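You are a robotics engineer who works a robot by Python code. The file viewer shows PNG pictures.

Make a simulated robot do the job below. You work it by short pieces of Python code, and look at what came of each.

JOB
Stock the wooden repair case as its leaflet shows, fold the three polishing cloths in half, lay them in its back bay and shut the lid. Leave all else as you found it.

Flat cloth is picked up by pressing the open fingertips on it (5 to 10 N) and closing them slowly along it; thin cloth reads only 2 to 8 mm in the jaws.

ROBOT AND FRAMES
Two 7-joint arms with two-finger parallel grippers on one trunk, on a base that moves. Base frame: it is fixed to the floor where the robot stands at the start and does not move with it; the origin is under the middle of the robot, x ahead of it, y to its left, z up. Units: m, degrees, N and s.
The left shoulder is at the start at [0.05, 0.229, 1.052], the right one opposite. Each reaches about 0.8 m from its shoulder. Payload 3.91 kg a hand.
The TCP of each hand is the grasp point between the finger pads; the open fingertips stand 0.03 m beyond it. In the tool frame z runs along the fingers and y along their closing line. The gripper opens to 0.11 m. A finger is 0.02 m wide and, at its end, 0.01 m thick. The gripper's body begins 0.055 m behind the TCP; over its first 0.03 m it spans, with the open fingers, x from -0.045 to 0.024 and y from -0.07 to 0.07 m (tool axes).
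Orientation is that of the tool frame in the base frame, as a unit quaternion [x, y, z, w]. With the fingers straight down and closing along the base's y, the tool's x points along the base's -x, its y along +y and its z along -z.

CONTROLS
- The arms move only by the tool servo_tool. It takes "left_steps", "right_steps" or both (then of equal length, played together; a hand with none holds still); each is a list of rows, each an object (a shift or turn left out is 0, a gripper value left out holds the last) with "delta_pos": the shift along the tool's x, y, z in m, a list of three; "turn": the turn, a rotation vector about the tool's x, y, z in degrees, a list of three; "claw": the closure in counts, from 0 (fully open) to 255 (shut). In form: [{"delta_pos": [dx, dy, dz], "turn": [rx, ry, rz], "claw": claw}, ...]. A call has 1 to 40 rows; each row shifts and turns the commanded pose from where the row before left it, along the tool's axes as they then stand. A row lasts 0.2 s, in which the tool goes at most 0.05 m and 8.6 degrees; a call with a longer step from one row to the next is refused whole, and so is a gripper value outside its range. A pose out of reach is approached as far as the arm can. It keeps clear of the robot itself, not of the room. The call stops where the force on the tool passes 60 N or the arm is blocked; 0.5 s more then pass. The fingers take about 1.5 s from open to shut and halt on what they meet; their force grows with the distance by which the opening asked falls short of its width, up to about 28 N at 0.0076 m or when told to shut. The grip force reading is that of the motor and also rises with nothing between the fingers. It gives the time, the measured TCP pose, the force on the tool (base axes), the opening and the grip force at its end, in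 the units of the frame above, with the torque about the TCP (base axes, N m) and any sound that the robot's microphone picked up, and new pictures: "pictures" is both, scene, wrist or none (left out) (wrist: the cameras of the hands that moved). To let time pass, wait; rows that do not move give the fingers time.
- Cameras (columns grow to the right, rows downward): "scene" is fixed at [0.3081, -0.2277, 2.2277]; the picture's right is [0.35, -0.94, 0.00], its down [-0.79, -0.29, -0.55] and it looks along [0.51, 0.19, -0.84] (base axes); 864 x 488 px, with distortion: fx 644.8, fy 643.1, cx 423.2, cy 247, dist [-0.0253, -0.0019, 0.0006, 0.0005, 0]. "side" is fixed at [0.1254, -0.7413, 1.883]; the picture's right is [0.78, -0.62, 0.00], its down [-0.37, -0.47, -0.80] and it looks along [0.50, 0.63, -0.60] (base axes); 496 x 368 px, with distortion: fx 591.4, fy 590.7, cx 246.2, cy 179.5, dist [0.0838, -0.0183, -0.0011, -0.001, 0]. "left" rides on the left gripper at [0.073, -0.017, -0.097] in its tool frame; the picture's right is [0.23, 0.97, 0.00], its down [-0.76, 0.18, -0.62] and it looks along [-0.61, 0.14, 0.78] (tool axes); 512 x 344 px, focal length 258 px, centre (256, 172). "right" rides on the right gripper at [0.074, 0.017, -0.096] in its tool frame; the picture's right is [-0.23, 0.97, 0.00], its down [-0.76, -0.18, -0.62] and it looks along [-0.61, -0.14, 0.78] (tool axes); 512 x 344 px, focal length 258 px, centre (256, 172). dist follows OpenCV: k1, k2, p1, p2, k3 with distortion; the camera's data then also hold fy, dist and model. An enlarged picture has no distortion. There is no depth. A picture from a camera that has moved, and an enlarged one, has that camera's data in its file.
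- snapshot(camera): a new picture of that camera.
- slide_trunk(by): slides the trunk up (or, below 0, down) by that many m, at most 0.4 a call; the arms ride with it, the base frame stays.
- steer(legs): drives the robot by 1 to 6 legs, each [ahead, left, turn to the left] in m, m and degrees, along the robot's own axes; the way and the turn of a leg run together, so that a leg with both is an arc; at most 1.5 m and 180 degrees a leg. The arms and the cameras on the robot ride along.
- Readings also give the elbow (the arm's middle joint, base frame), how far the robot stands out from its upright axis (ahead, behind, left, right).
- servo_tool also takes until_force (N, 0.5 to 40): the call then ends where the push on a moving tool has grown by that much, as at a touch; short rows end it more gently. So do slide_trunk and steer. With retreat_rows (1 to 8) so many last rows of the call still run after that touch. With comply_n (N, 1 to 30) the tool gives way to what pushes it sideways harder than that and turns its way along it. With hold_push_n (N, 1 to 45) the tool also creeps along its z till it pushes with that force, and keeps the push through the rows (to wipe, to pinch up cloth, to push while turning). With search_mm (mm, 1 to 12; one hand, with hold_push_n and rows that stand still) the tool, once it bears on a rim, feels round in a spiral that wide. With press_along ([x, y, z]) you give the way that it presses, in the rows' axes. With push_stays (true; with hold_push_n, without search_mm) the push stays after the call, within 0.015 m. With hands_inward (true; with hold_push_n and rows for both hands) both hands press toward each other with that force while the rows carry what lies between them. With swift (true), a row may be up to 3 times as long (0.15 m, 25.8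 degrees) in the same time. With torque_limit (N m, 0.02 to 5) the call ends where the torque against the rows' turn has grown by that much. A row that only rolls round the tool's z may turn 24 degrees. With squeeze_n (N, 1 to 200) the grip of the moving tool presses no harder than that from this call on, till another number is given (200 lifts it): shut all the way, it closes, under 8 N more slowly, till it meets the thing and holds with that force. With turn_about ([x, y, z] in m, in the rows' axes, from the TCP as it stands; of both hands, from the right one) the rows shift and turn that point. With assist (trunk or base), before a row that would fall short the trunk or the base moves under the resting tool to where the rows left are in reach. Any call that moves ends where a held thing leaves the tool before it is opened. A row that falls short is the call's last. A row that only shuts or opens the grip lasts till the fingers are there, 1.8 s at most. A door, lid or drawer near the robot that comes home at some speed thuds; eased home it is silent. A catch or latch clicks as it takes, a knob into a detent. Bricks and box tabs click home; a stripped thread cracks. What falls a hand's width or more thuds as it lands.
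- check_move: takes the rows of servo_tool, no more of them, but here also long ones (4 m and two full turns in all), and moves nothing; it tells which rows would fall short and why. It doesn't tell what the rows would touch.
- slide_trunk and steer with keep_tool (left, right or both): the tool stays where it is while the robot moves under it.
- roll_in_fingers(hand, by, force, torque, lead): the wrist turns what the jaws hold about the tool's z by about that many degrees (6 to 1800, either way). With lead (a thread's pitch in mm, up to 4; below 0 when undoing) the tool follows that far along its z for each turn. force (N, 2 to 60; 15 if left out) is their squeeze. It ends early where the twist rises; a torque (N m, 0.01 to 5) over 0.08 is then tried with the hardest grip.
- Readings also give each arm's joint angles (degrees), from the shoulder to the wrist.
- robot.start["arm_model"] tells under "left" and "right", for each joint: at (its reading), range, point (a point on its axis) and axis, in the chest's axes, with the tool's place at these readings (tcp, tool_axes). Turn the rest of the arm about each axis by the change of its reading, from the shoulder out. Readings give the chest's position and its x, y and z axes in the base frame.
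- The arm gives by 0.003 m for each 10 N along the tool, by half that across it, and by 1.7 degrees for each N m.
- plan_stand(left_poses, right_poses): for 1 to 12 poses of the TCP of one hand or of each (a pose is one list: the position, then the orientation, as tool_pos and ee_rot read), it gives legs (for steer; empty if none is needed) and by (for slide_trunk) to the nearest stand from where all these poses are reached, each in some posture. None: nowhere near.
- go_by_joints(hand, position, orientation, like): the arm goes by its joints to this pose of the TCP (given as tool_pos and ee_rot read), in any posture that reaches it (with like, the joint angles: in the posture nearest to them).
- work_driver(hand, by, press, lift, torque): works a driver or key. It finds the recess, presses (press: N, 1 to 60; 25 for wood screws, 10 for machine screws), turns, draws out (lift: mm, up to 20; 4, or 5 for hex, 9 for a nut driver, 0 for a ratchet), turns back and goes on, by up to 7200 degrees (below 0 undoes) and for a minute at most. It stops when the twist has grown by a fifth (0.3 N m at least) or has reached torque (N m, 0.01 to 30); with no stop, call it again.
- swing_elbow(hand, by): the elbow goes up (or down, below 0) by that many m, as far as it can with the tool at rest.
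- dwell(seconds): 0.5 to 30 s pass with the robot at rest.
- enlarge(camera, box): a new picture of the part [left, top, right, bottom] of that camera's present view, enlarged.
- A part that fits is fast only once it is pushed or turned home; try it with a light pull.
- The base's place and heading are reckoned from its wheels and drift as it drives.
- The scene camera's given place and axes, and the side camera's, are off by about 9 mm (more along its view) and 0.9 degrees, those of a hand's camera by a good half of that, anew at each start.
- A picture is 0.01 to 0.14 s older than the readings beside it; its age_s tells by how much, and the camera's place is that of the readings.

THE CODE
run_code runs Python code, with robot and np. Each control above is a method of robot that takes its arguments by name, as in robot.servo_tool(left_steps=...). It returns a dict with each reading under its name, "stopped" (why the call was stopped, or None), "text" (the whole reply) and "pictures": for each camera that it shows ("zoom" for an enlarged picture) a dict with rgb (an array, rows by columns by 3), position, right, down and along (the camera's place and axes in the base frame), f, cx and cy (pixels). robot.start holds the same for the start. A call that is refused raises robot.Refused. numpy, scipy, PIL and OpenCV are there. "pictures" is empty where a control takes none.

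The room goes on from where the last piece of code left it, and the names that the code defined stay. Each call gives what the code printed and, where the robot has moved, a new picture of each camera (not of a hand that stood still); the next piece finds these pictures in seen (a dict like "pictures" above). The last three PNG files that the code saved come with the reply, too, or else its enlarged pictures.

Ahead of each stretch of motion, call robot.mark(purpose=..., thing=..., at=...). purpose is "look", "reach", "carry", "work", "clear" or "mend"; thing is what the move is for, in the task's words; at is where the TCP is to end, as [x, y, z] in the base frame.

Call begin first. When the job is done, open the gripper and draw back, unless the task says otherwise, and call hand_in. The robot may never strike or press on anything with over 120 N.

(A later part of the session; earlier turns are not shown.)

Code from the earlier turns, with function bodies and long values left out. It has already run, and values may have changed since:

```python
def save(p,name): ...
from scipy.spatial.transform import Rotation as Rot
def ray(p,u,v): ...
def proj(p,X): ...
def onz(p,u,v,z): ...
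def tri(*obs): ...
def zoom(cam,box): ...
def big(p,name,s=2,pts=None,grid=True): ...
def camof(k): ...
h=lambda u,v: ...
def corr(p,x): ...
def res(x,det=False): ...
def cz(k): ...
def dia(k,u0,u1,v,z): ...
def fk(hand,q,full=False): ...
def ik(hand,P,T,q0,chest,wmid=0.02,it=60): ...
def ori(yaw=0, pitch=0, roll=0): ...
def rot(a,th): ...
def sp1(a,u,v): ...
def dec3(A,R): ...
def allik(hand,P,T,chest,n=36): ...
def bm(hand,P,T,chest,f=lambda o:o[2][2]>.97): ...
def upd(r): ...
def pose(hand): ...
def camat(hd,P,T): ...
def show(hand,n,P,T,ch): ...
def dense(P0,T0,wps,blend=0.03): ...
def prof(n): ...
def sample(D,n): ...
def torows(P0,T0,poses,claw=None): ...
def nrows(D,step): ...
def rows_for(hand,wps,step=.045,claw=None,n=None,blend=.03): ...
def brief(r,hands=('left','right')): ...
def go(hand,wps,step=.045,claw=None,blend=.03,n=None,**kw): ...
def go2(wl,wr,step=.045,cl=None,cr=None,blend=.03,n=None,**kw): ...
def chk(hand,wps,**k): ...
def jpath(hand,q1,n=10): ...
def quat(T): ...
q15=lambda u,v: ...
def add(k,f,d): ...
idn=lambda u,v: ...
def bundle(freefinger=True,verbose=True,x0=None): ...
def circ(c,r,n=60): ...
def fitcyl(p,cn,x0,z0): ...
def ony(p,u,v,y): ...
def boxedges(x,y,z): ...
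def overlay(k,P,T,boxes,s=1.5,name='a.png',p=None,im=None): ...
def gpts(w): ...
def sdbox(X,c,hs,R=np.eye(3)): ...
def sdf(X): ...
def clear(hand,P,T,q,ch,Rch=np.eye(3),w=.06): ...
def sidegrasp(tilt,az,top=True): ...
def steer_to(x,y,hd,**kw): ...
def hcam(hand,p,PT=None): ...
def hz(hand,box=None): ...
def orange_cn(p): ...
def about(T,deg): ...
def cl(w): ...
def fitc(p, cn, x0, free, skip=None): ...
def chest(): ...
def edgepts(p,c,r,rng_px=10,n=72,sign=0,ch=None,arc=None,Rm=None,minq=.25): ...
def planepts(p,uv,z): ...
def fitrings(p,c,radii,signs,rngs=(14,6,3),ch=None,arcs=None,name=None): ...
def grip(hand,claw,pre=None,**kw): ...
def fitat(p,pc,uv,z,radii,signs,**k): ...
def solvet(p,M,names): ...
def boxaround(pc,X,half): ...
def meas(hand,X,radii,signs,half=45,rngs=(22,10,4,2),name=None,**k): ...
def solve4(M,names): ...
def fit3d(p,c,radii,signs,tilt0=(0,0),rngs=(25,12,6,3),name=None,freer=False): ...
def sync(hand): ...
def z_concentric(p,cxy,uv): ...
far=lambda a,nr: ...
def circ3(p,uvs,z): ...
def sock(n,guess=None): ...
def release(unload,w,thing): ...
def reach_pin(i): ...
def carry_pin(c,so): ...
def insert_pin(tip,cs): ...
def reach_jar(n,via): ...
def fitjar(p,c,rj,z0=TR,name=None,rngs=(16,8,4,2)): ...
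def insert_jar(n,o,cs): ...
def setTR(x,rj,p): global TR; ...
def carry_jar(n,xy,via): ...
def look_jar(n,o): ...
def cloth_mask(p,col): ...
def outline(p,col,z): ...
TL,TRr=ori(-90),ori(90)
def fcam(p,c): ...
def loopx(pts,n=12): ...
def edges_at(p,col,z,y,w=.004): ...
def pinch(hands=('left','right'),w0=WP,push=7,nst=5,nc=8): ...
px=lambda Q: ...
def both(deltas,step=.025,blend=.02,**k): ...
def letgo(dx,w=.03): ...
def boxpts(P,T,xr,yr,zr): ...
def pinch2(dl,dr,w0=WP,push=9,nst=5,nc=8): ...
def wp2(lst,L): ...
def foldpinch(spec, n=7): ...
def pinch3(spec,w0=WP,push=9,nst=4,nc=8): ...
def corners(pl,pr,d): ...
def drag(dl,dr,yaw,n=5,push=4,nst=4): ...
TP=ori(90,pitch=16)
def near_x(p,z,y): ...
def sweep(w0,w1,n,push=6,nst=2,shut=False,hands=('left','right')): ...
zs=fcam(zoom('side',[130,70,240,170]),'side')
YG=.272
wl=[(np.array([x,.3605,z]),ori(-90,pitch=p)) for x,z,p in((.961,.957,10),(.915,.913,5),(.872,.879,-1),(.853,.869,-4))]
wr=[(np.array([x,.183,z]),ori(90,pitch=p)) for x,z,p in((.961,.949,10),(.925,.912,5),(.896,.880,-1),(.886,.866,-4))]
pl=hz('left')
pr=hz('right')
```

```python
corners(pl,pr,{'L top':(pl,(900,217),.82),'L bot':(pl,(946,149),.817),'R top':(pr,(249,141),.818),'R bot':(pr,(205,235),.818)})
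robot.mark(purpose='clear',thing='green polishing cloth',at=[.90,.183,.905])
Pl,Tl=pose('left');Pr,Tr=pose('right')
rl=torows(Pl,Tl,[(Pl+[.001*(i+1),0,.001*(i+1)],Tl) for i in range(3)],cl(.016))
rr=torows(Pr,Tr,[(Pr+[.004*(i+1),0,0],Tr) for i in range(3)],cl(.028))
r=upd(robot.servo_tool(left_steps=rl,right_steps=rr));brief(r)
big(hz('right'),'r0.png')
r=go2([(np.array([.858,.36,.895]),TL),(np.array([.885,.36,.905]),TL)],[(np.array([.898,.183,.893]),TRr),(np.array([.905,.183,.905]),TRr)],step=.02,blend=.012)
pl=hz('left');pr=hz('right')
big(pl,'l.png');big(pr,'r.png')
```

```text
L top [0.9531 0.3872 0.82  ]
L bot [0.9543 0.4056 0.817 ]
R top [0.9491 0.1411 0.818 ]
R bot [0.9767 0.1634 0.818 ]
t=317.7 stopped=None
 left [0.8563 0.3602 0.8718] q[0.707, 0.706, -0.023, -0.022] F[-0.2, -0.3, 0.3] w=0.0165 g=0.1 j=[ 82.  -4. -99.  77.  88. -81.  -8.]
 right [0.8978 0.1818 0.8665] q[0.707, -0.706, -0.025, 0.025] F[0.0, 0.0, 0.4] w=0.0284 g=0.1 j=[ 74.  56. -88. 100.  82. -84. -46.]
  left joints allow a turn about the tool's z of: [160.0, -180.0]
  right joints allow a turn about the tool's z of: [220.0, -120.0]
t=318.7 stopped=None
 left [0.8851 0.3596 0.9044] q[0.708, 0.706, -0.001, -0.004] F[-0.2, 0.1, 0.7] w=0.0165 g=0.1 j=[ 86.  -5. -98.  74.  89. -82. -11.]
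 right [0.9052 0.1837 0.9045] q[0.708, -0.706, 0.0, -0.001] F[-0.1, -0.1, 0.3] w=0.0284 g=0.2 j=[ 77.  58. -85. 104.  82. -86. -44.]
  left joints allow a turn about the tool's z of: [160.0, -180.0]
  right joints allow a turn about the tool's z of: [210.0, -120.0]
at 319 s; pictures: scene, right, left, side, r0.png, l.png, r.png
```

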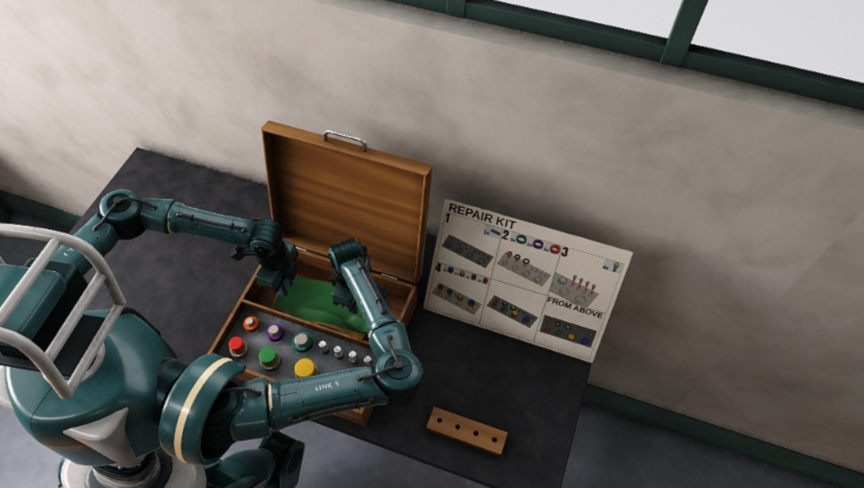

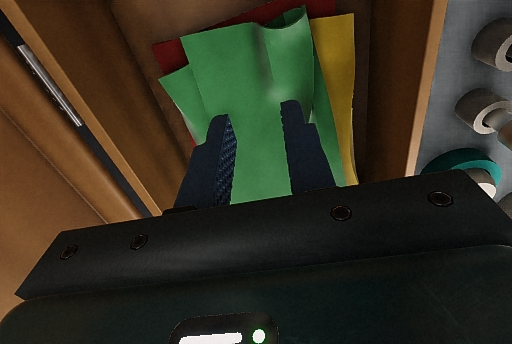

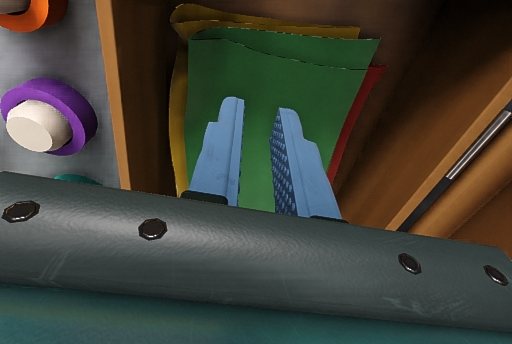

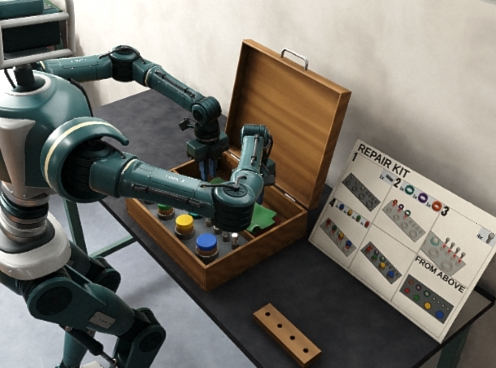

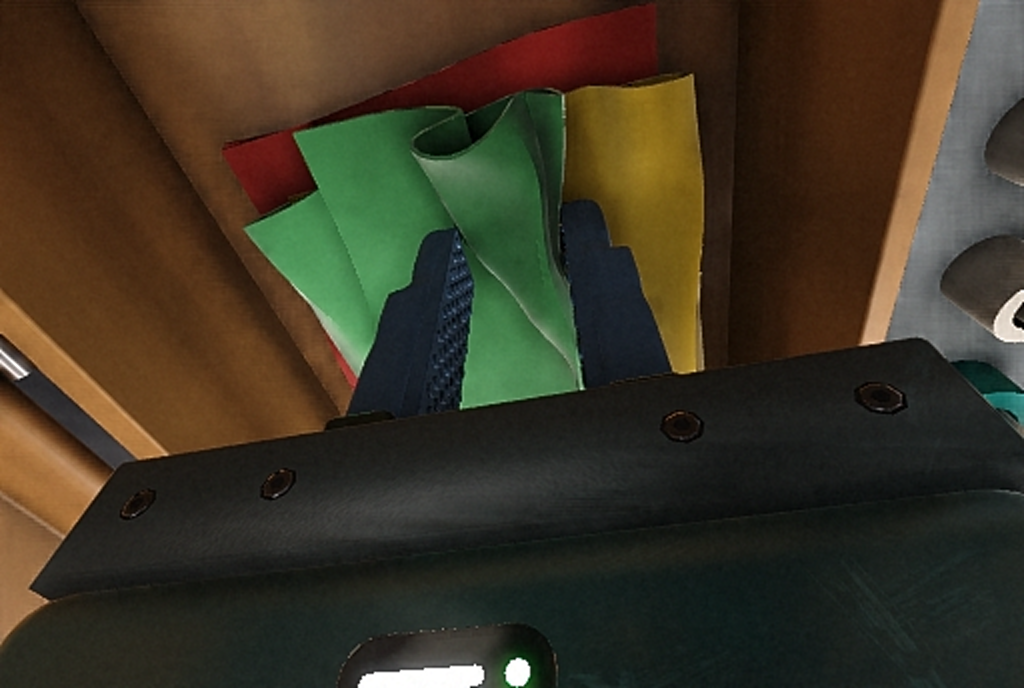

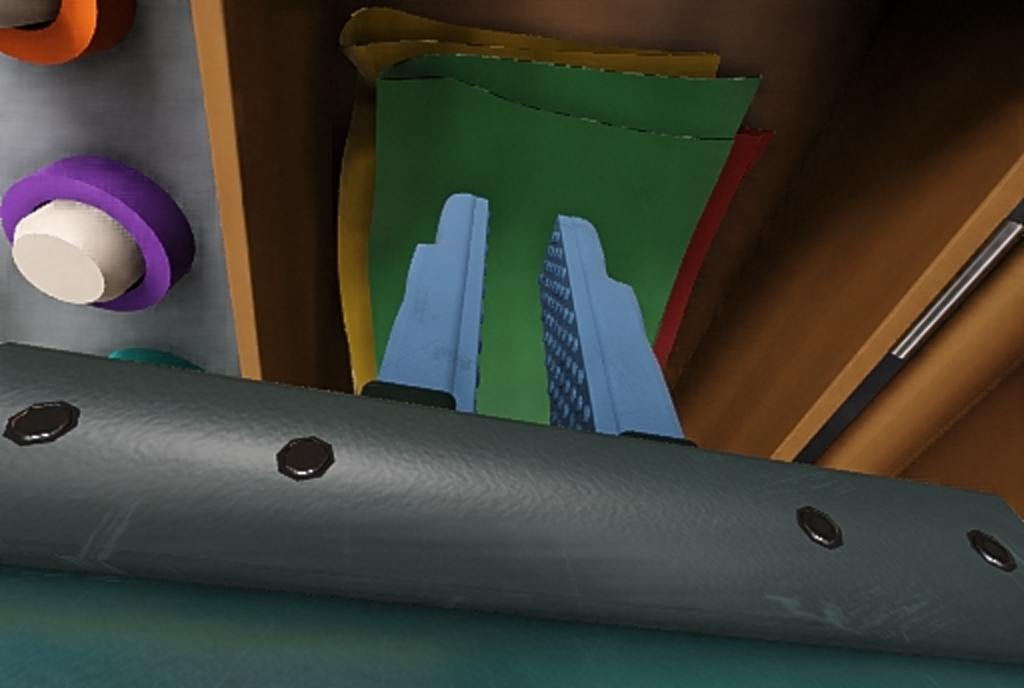

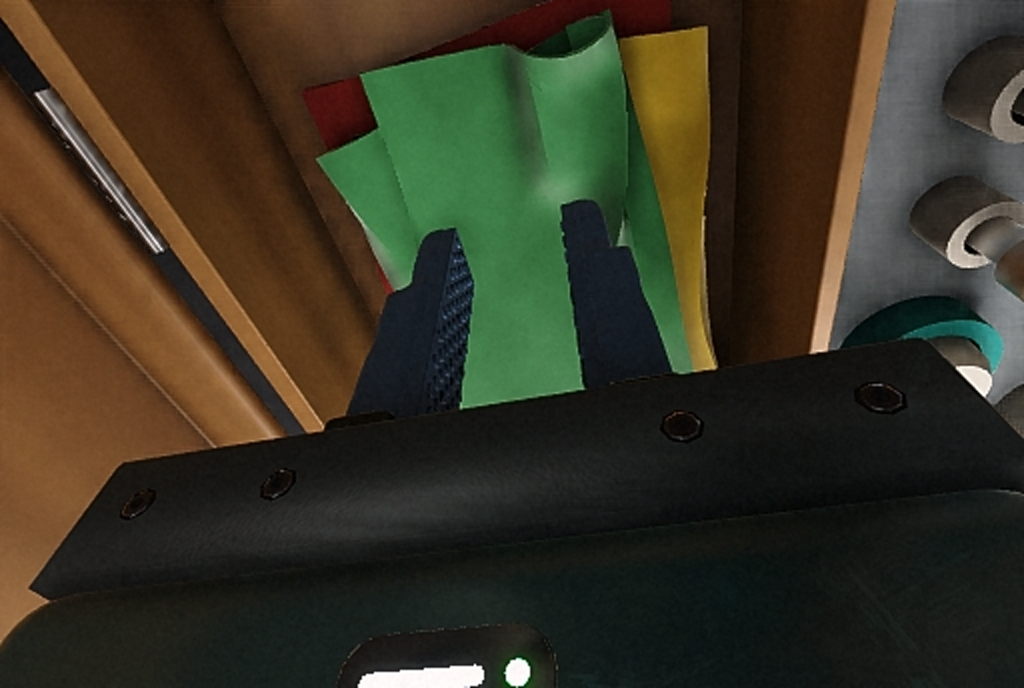

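```python
ar=hz('right',[140,0,380,161]);big(ar,'a.png',2)
b=fcam(zoom('scene',[310,290,400,350]),'scene');big(b,'b.png',1)
c=fcam(zoom('side',[220,185,290,240]),'side');big(c,'c.png',2)
corners(pl,pr,{'L top':(pl,(735,138),.82),'L bot':(pl,(762,75),.817),'R top':(pr,(360,74),.818),'R bot':(pr,(316,158),.818),'Rfold':(pr,(610,12),.82)})
for uv in((628,100),(645,160),(665,230),(680,300),(690,370)): print('foot',[onz(pr,*h(*uv),z).round(3).tolist() for z in(.82,.83)])
for uv in((626,100),(627,180),(622,230)): print('ruck near',[onz(pr,*h(*uv),z).round(3).tolist() for z in(.83,.845)])
for uv in((527,100),(540,180)): print('ruck far',[onz(pr,*h(*uv),z).round(3).tolist() for z in(.82,.83)])
```

```text
L top [0.9532 0.3873 0.82  ]
L bot [0.9536 0.4062 0.817 ]
R top [0.9481 0.1392 0.818 ]
R bot [0.975  0.1616 0.818 ]
Rfold [0.8658 0.14   0.82  ]
foot [[0.863, 0.166, 0.82], [0.864, 0.164, 0.83]]
foot [[0.858, 0.188, 0.82], [0.86, 0.184, 0.83]]
foot [[0.853, 0.217, 0.82], [0.854, 0.212, 0.83]]
foot [[0.848, 0.252, 0.82], [0.85, 0.245, 0.83]]
foot [[0.844, 0.295, 0.82], [0.846, 0.285, 0.83]]
ruck near [[0.865, 0.163, 0.83], [0.867, 0.159, 0.845]]
ruck near [[0.867, 0.19, 0.83], [0.868, 0.183, 0.845]]
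ruck near [[0.87, 0.208, 0.83], [0.872, 0.2, 0.845]]
ruck far [[0.896, 0.159, 0.82], [0.895, 0.156, 0.83]]
ruck far [[0.897, 0.187, 0.82], [0.896, 0.183, 0.83]]
at 319 s; pictures: a.png, b.png, c.png
```

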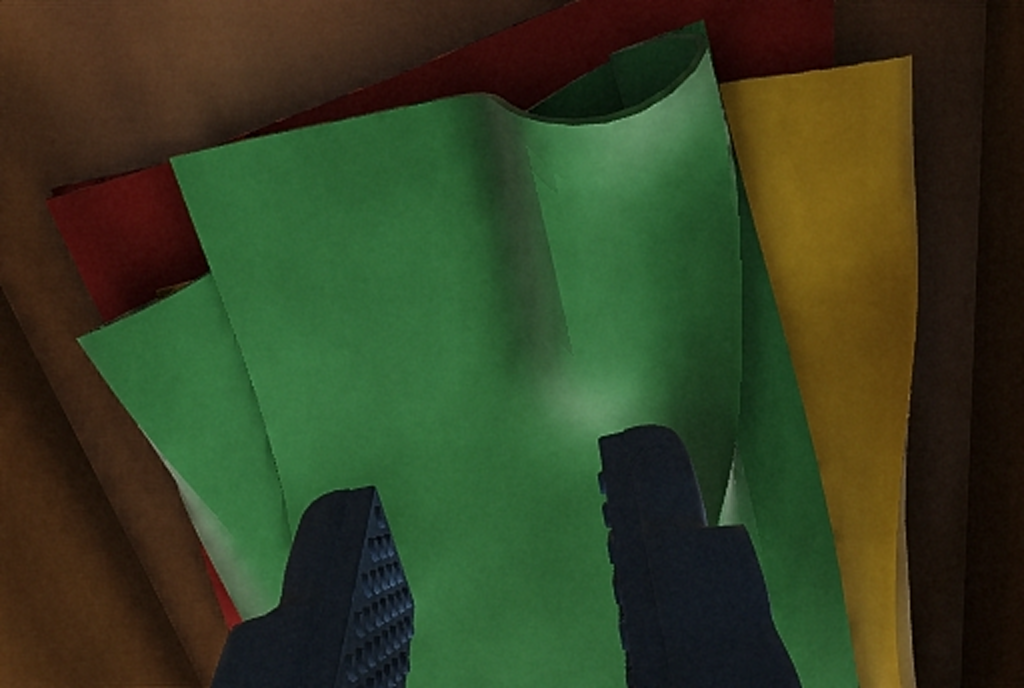

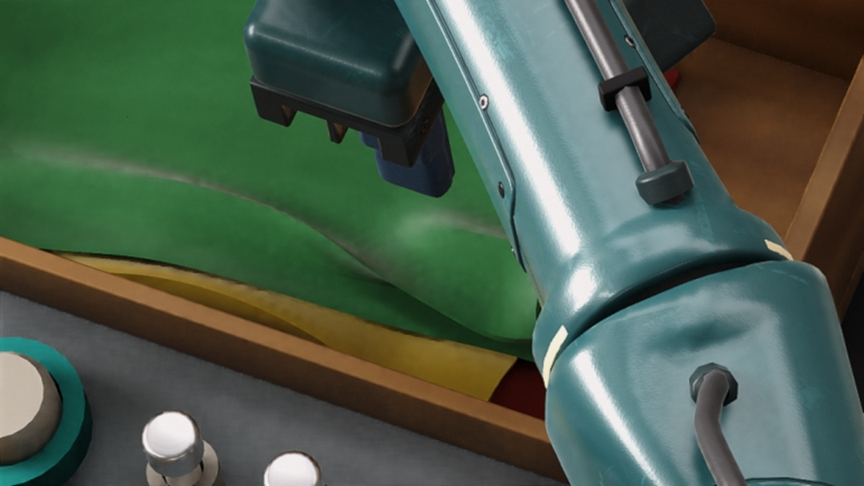

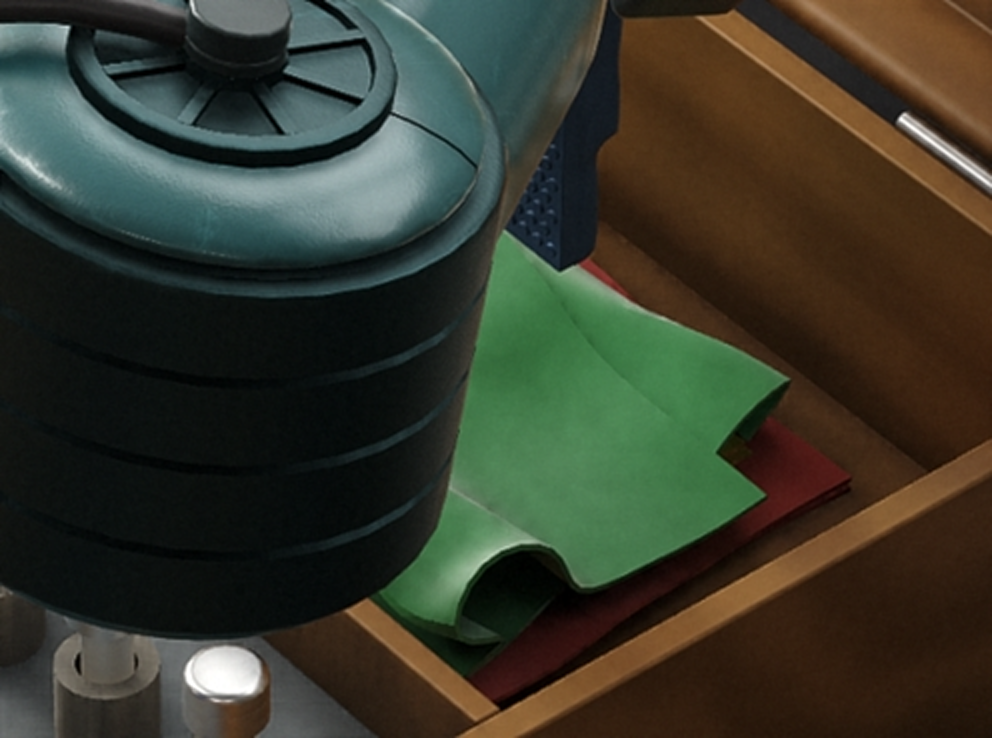

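```python
def bright(p,name,g=1.8,s=2):
    q=dict(p);q['rgb']=np.clip(255*(p['rgb']/255.)**(1/g),0,255).astype(np.uint8);big(q,name,s)
c=fcam(zoom('side',[243,200,288,234]),'side');bright(c,'c.png',1.6)
a1=hz('right',[145,30,245,130]);bright(a1,'a.png',1.8)
a2=hz('right',[240,0,345,70]);bright(a2,'b.png',2.0)
```

```text
at 319 s; pictures: c.png, a.png, b.png
```

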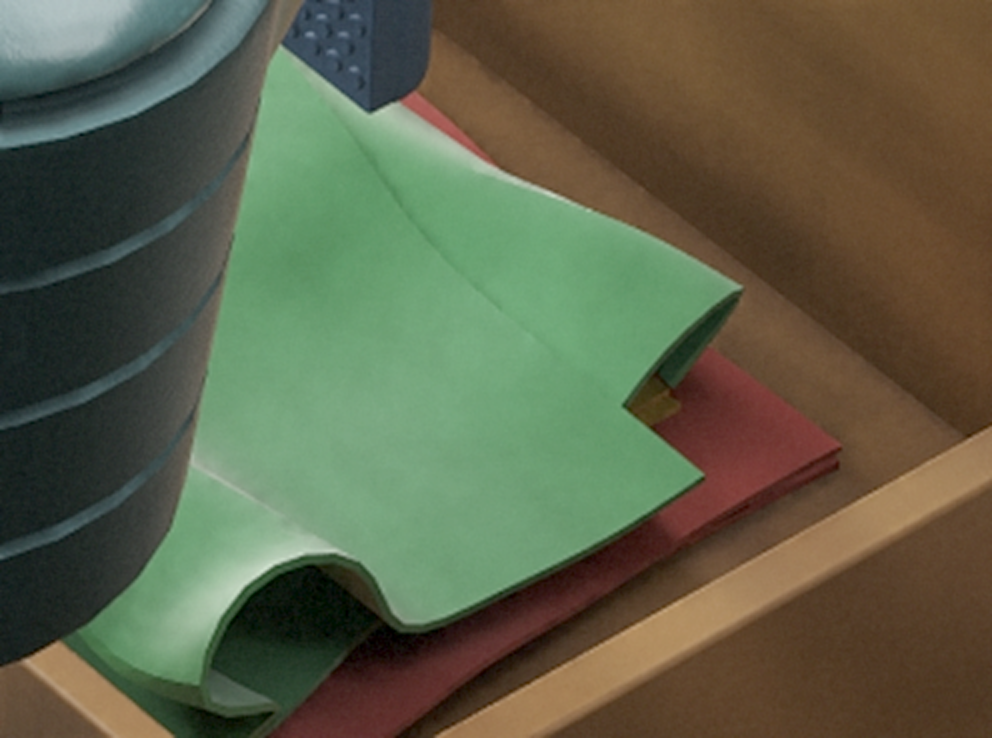

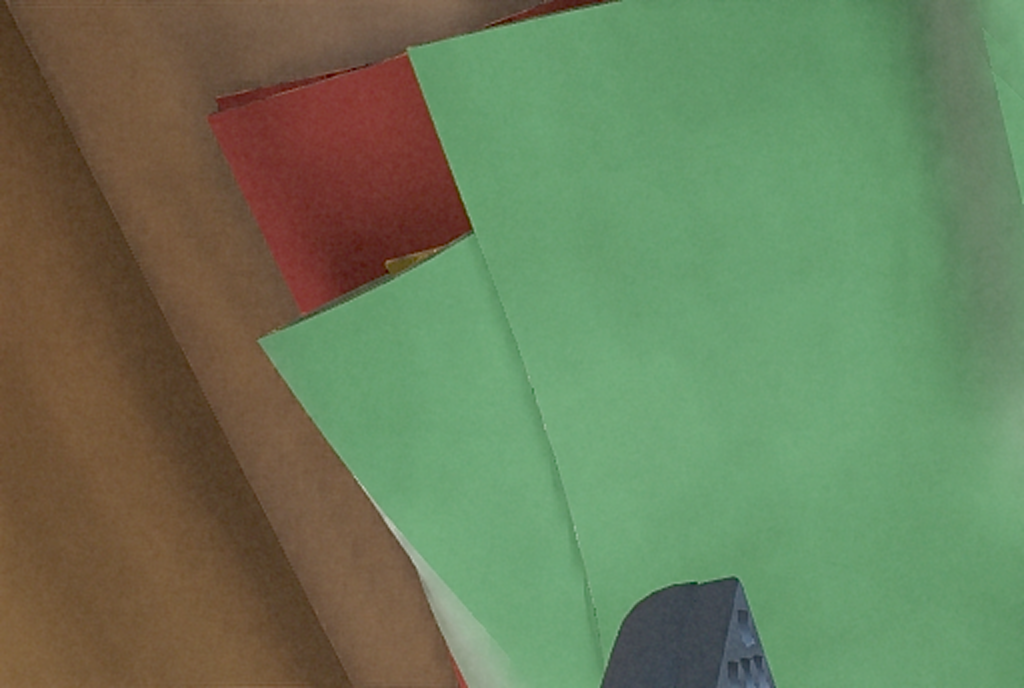

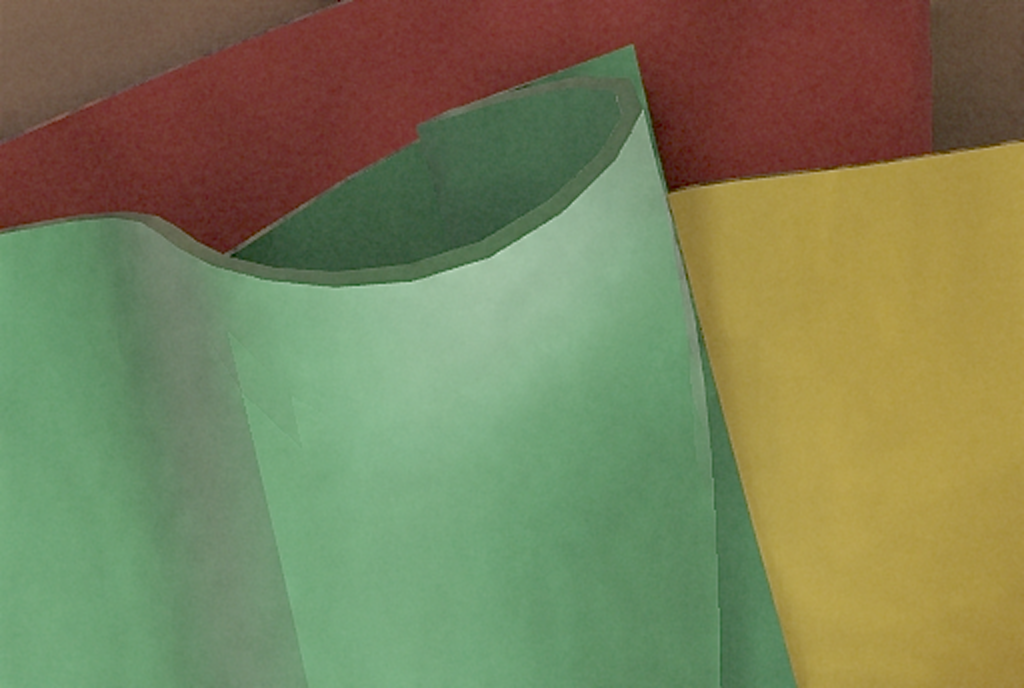

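```python
robot.mark(purpose='mend',thing='green polishing cloth',at=[.902,.19,.851])
r=go('right',[(np.array([.888,.186,.885]),TRr),(np.array([.888,.186,.858]),TRr)],step=.015,blend=.01,claw=cl(.046))
r=upd(robot.servo_tool(right_steps=[{'delta_pos':[0,0,0]}]*4,hold_push_n=6));brief(r,('right',))
bright(hz('right',[110,10,390,198]),'r0.png',1.5)
bright(zoom('side',[235,185,295,235]),'c.png',1.5)
```

```text
t=320.2 stopped=None
 right [0.8881 0.1855 0.858 ] q[0.708, -0.706, 0.0, -0.001] F[0.0, -0.2, 0.4] w=0.0462 g=0.0 j=[ 72.  59. -87. 106.  78. -81. -42.]
  right joints allow a turn about the tool's z of: [210.0, -130.0]
t=321.5 stopped=None
 right [0.8874 0.1853 0.8504] q[0.708, -0.706, 0.0, -0.001] F[-0.1, -0.2, 0.6] w=0.0462 g=0.4 j=[ 72.  59. -87. 106.  77. -80. -43.]
  right joints allow a turn about the tool's z of: [210.0, -130.0]
at 321 s; pictures: scene, right, side, r0.png, c.png
```

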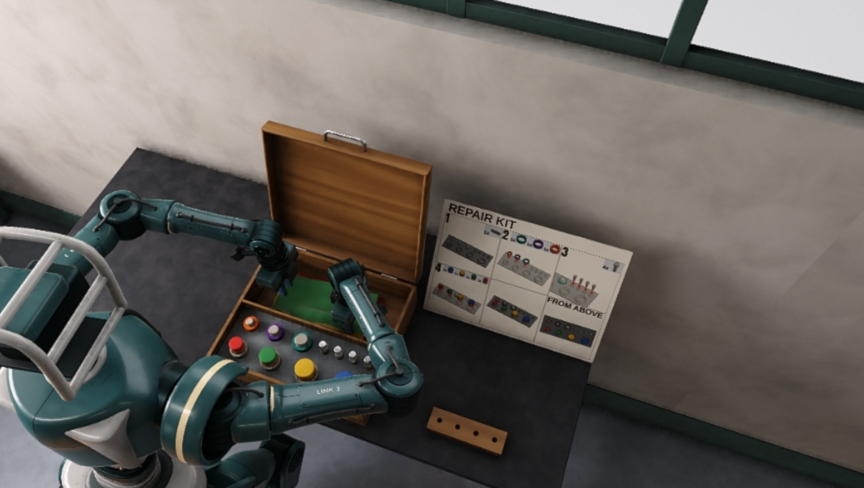

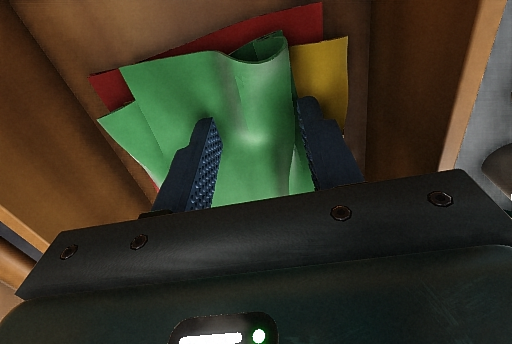

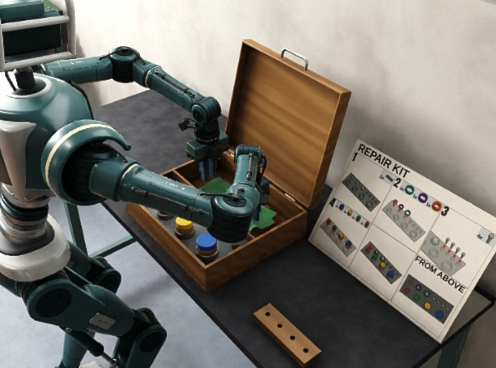

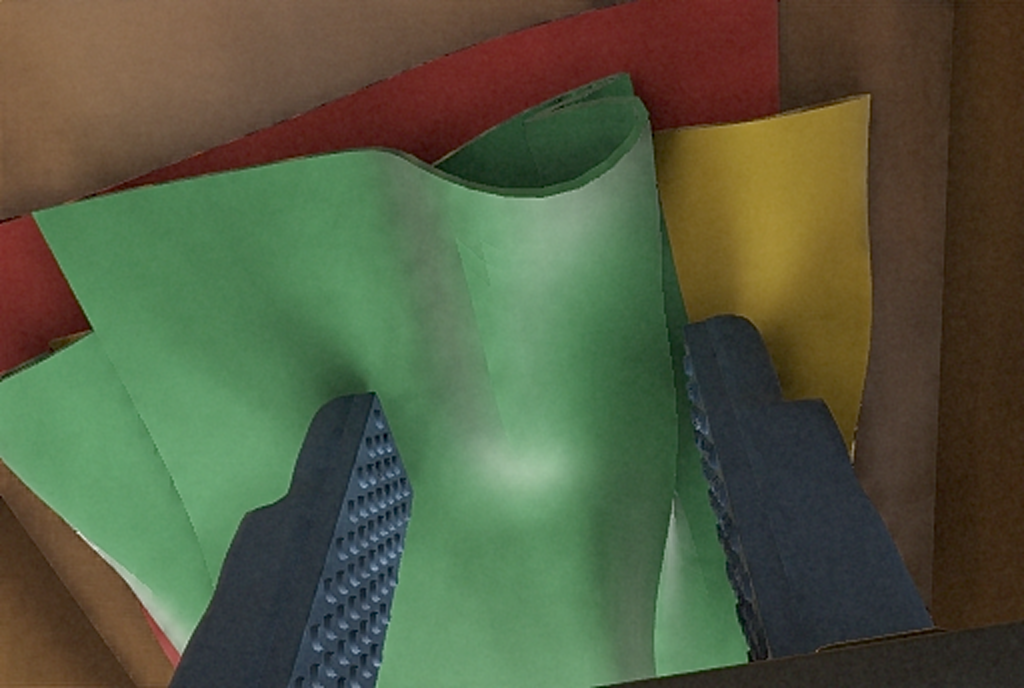

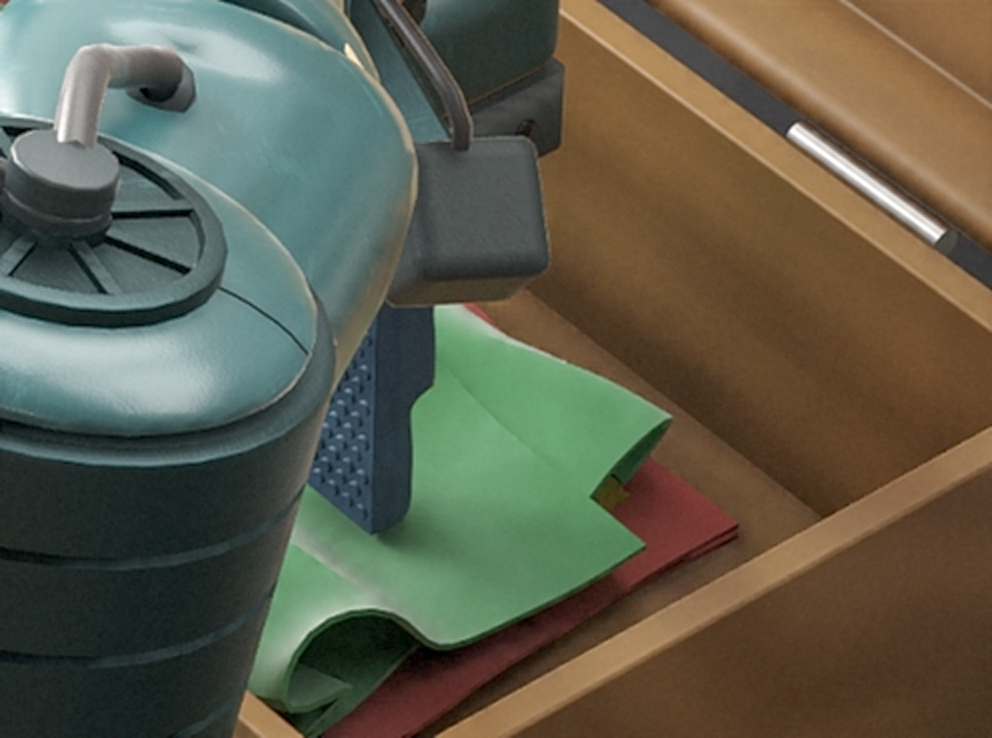

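```python
def spread(w0,w1,yaw,n,pre=(),push=6):
    P,T=pose('right');poses=[(P+np.array(d),T) for d in pre]
    P1=poses[-1][0] if poses else P
    ax=-T[:,1];near=P1-ax*(w0/2+.005)
    cls=[None]*len(poses)
    for i in range(n):
        f=(i+1)/n;Rz=Rot.from_euler('z',yaw*f,degrees=True).as_matrix();w=w0+(w1-w0)*f
        poses.append((near+Rz@ax*(w/2+.005),Rz@T));cls.append(cl(w))
    rows=torows(P,T,poses)
    for rw,c_ in zip(rows,cls):
        if c_ is not None: rw['claw']=c_
    r=upd(robot.servo_tool(right_steps=rows,hold_push_n=push));brief(r,('right',));return r
r=spread(.046,.061,4,4,pre=[[.003,0,0]]*4)
bright(hz('right',[80,10,390,218]),'r0.png',1.5)
bright(zoom('side',[235,185,295,235]),'c.png',1.5)
```

```text
t=323.4 stopped=None
 right [0.8981 0.1879 0.8479] q[0.728, -0.685, 0.002, 0.001] F[-1.6, -0.9, 5.4] w=0.0604 g=0.1 j=[ 72.  57. -87. 103.  77. -80. -47.]
  right joints allow a turn about the tool's z of: [220.0, -120.0]
at 323 s; pictures: scene, right, side, r0.png, c.png
```

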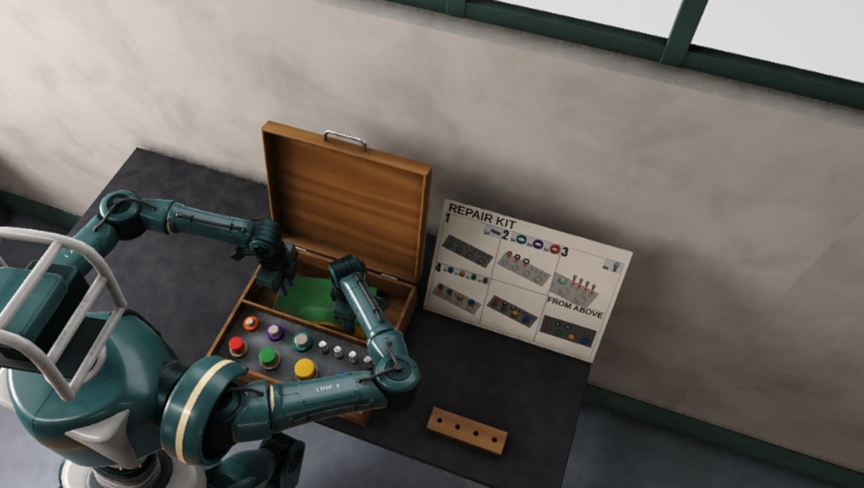

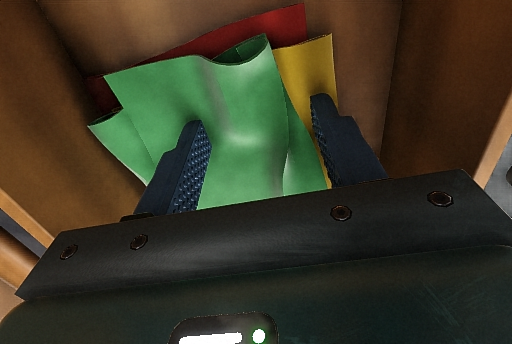

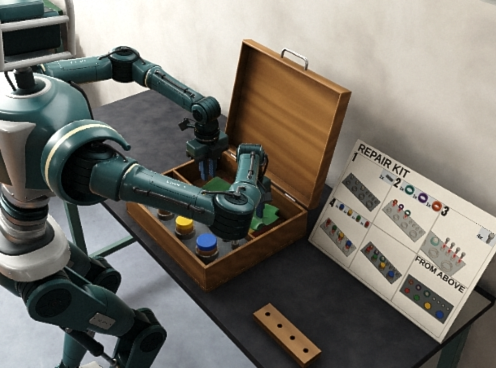

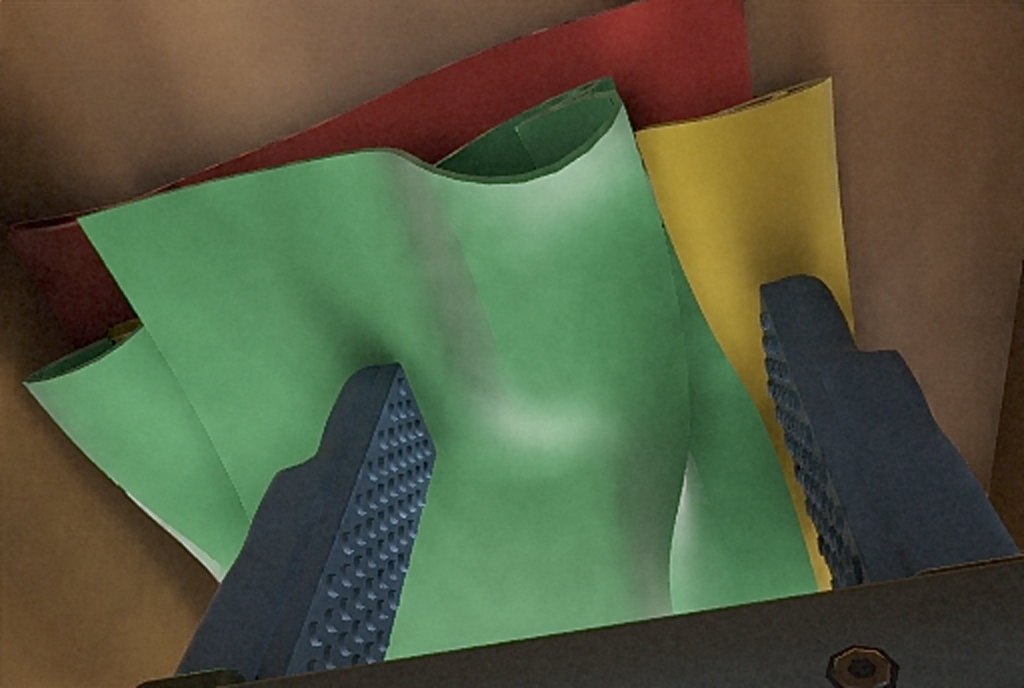

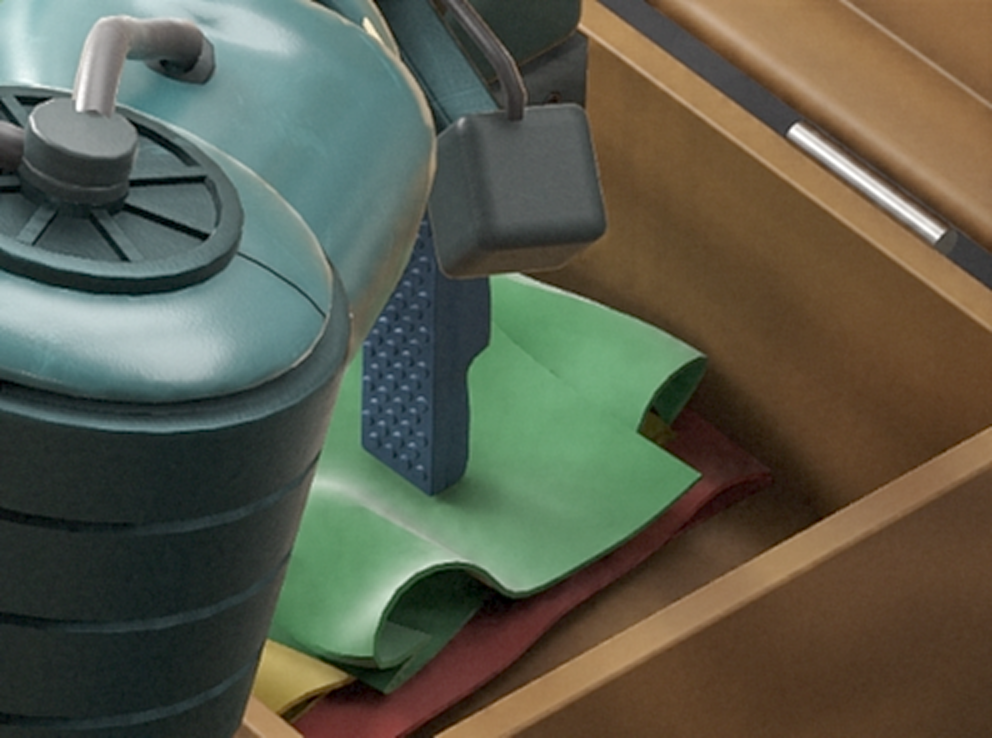

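```python
r=drag(None,(-.021,-.004),-4,n=5,push=5,nst=0)
P,T=pose('right')
r=go2([(np.array([.905,.364,.89]),TL),(np.array([.918,.366,.862]),TL)],[(P+[.002,0,.035],TRr),(np.array([.935,.178,.878]),TP)],step=.018,blend=.012)
r=grip('right',255)
pl=hz('left');pr=hz('right')
bright(pl,'l.png',1.4);bright(pr,'r.png',1.4)
bright(zoom('side',[235,185,295,235]),'c.png',1.5)
```

```text
t=324.9 stopped=None
 left [0.8851 0.3603 0.905 ] q[0.708, 0.706, -0.001, -0.003] F[-0.1, -0.3, 0.1] w=0.0165 g=0.0 j=[ 87.  -5. -97.  75.  89. -83. -10.]
 right [0.8796 0.1851 0.8471] q[-0.707, 0.708, -0.006, 0.004] F[1.7, 0.8, 5.1] w=0.0611 g=0.3 j=[ 70.  60. -87. 108.  76. -79. -41.]
  right joints allow a turn about the tool's z of: [210.0, -130.0]
t=327.0 stopped=None
 left [0.9183 0.3655 0.8616] q[0.705, 0.71, 0.001, 0.003] F[-0.1, -0.2, 0.8] w=0.0165 g=0.1 j=[ 82.  -6. -99.  65.  86. -79. -17.]
 right [0.9329 0.1761 0.8753] q[-0.7, 0.702, -0.092, 0.094] F[0.1, 0.1, 0.4] w=0.0607 g=0.1 j=[ 71.  61. -84. 107.  67. -72. -41.]
  left joints allow a turn about the tool's z of: [150.0, -190.0]
  right joints allow a turn about the tool's z of: [220.0, -130.0]
t=328.2 stopped=None
 right [0.9335 0.1765 0.8751] q[-0.7, 0.702, -0.092, 0.094] F[0.1, 0.2, 0.5] w=0.0 g=21.2 j=[ 71.  61. -84. 107.  67. -72. -41.]
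  right joints allow a turn about the tool's z of: [220.0, -130.0]
at 328 s; pictures: scene, right, left, side, l.png, r.png, c.png
```

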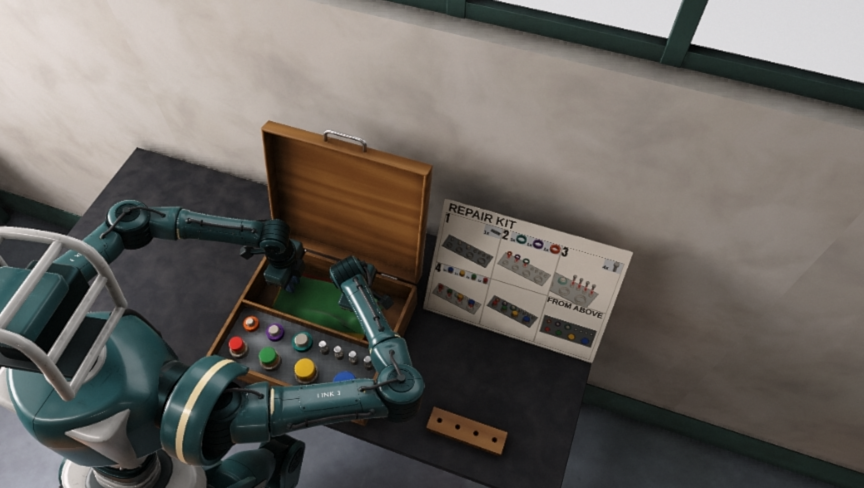

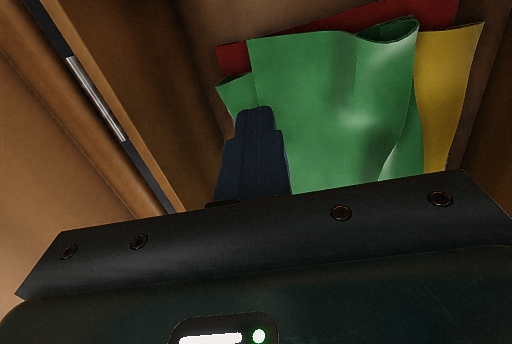

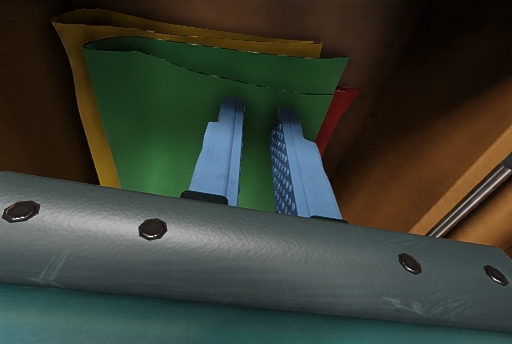

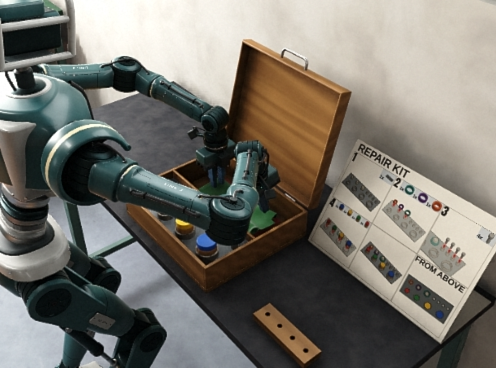

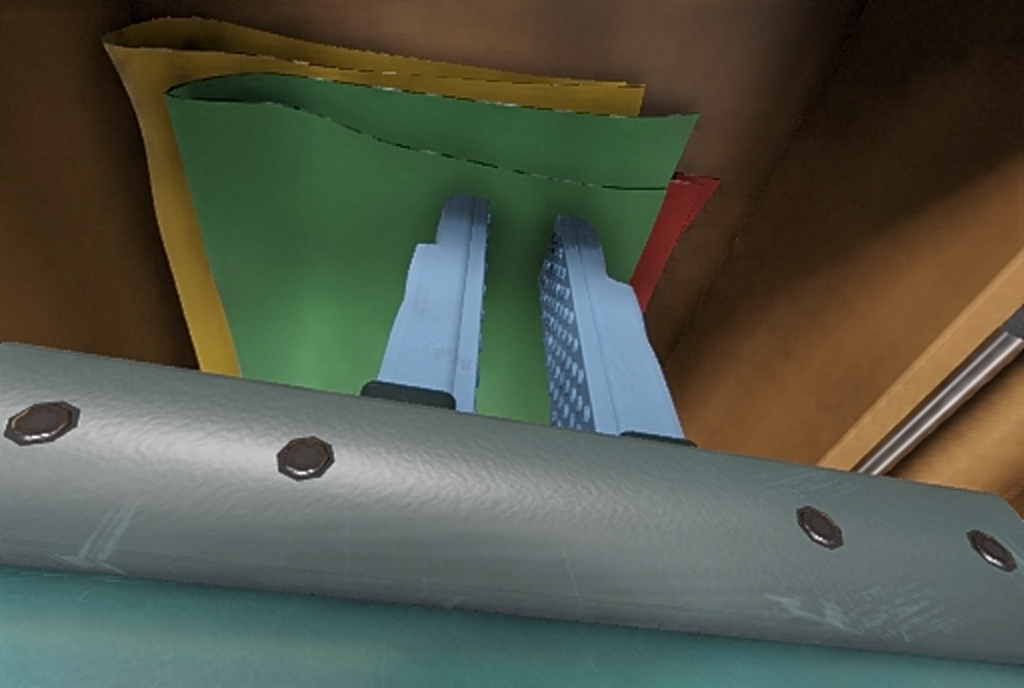

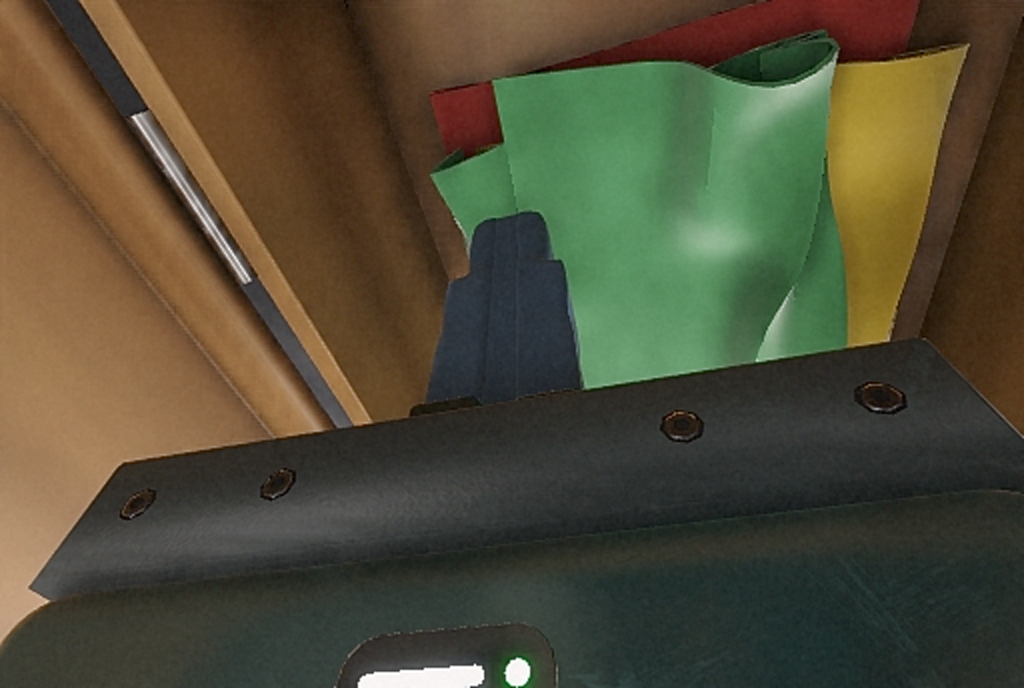

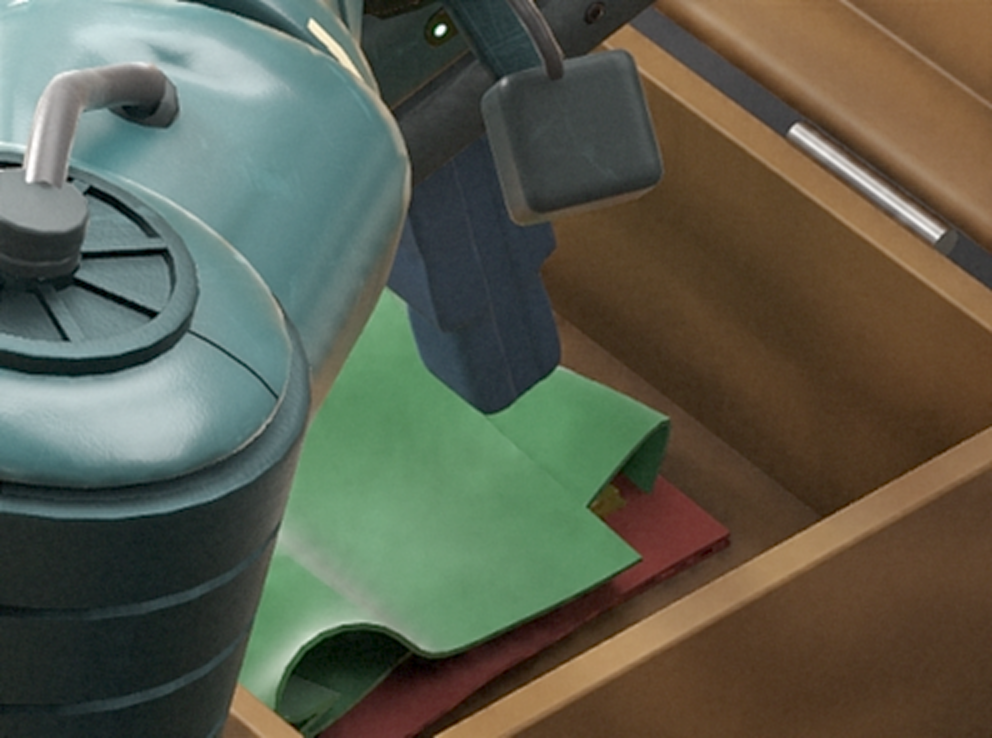

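```python
c=fcam(zoom('side',[235,185,295,235]),'side');c['position']=np.array(c['position'])+np.array([-.001,.004,0])
a1=hz('right',[195,30,285,120]);bright(a1,'a.png',1.8)
print('kink',tri((pr,*h(431,177)),(c,*h(668,419))))
print('top corner',tri((pr,*h(492,80)),(c,*h(640,561))))
print('red corner',tri((pr,*h(429,97)),(c,*h(729,537))))
print('tip',[onz(c,*h(650,494),z).round(4) for z in(.81,.814,.818)])
corners(pl,pr,{'L top':(pl,(668,189),.82),'L bot':(pl,(698,113),.817),'Rfold':(pr,(826,30),.817),'yel fold':(pr,(969,43),.82)})
```

```text
kink (array([0.9653, 0.157 , 0.8353]), [0.0006, 0.0006])
top corner (array([0.9422, 0.1366, 0.8272]), [0.0013, 0.0013])
red corner (array([0.9665, 0.1395, 0.818 ]), [0.0011, 0.0011])
tip [array([0.9679, 0.1646, 0.81  ]), array([0.9648, 0.1612, 0.814 ]), array([0.9617, 0.1578, 0.818 ])]
L top [0.9553 0.3861 0.82  ]
L bot [0.9557 0.4051 0.817 ]
Rfold [0.8636 0.1412 0.817 ]
yel fold [0.8359 0.1483 0.82  ]
at 328 s; pictures: a.png
```

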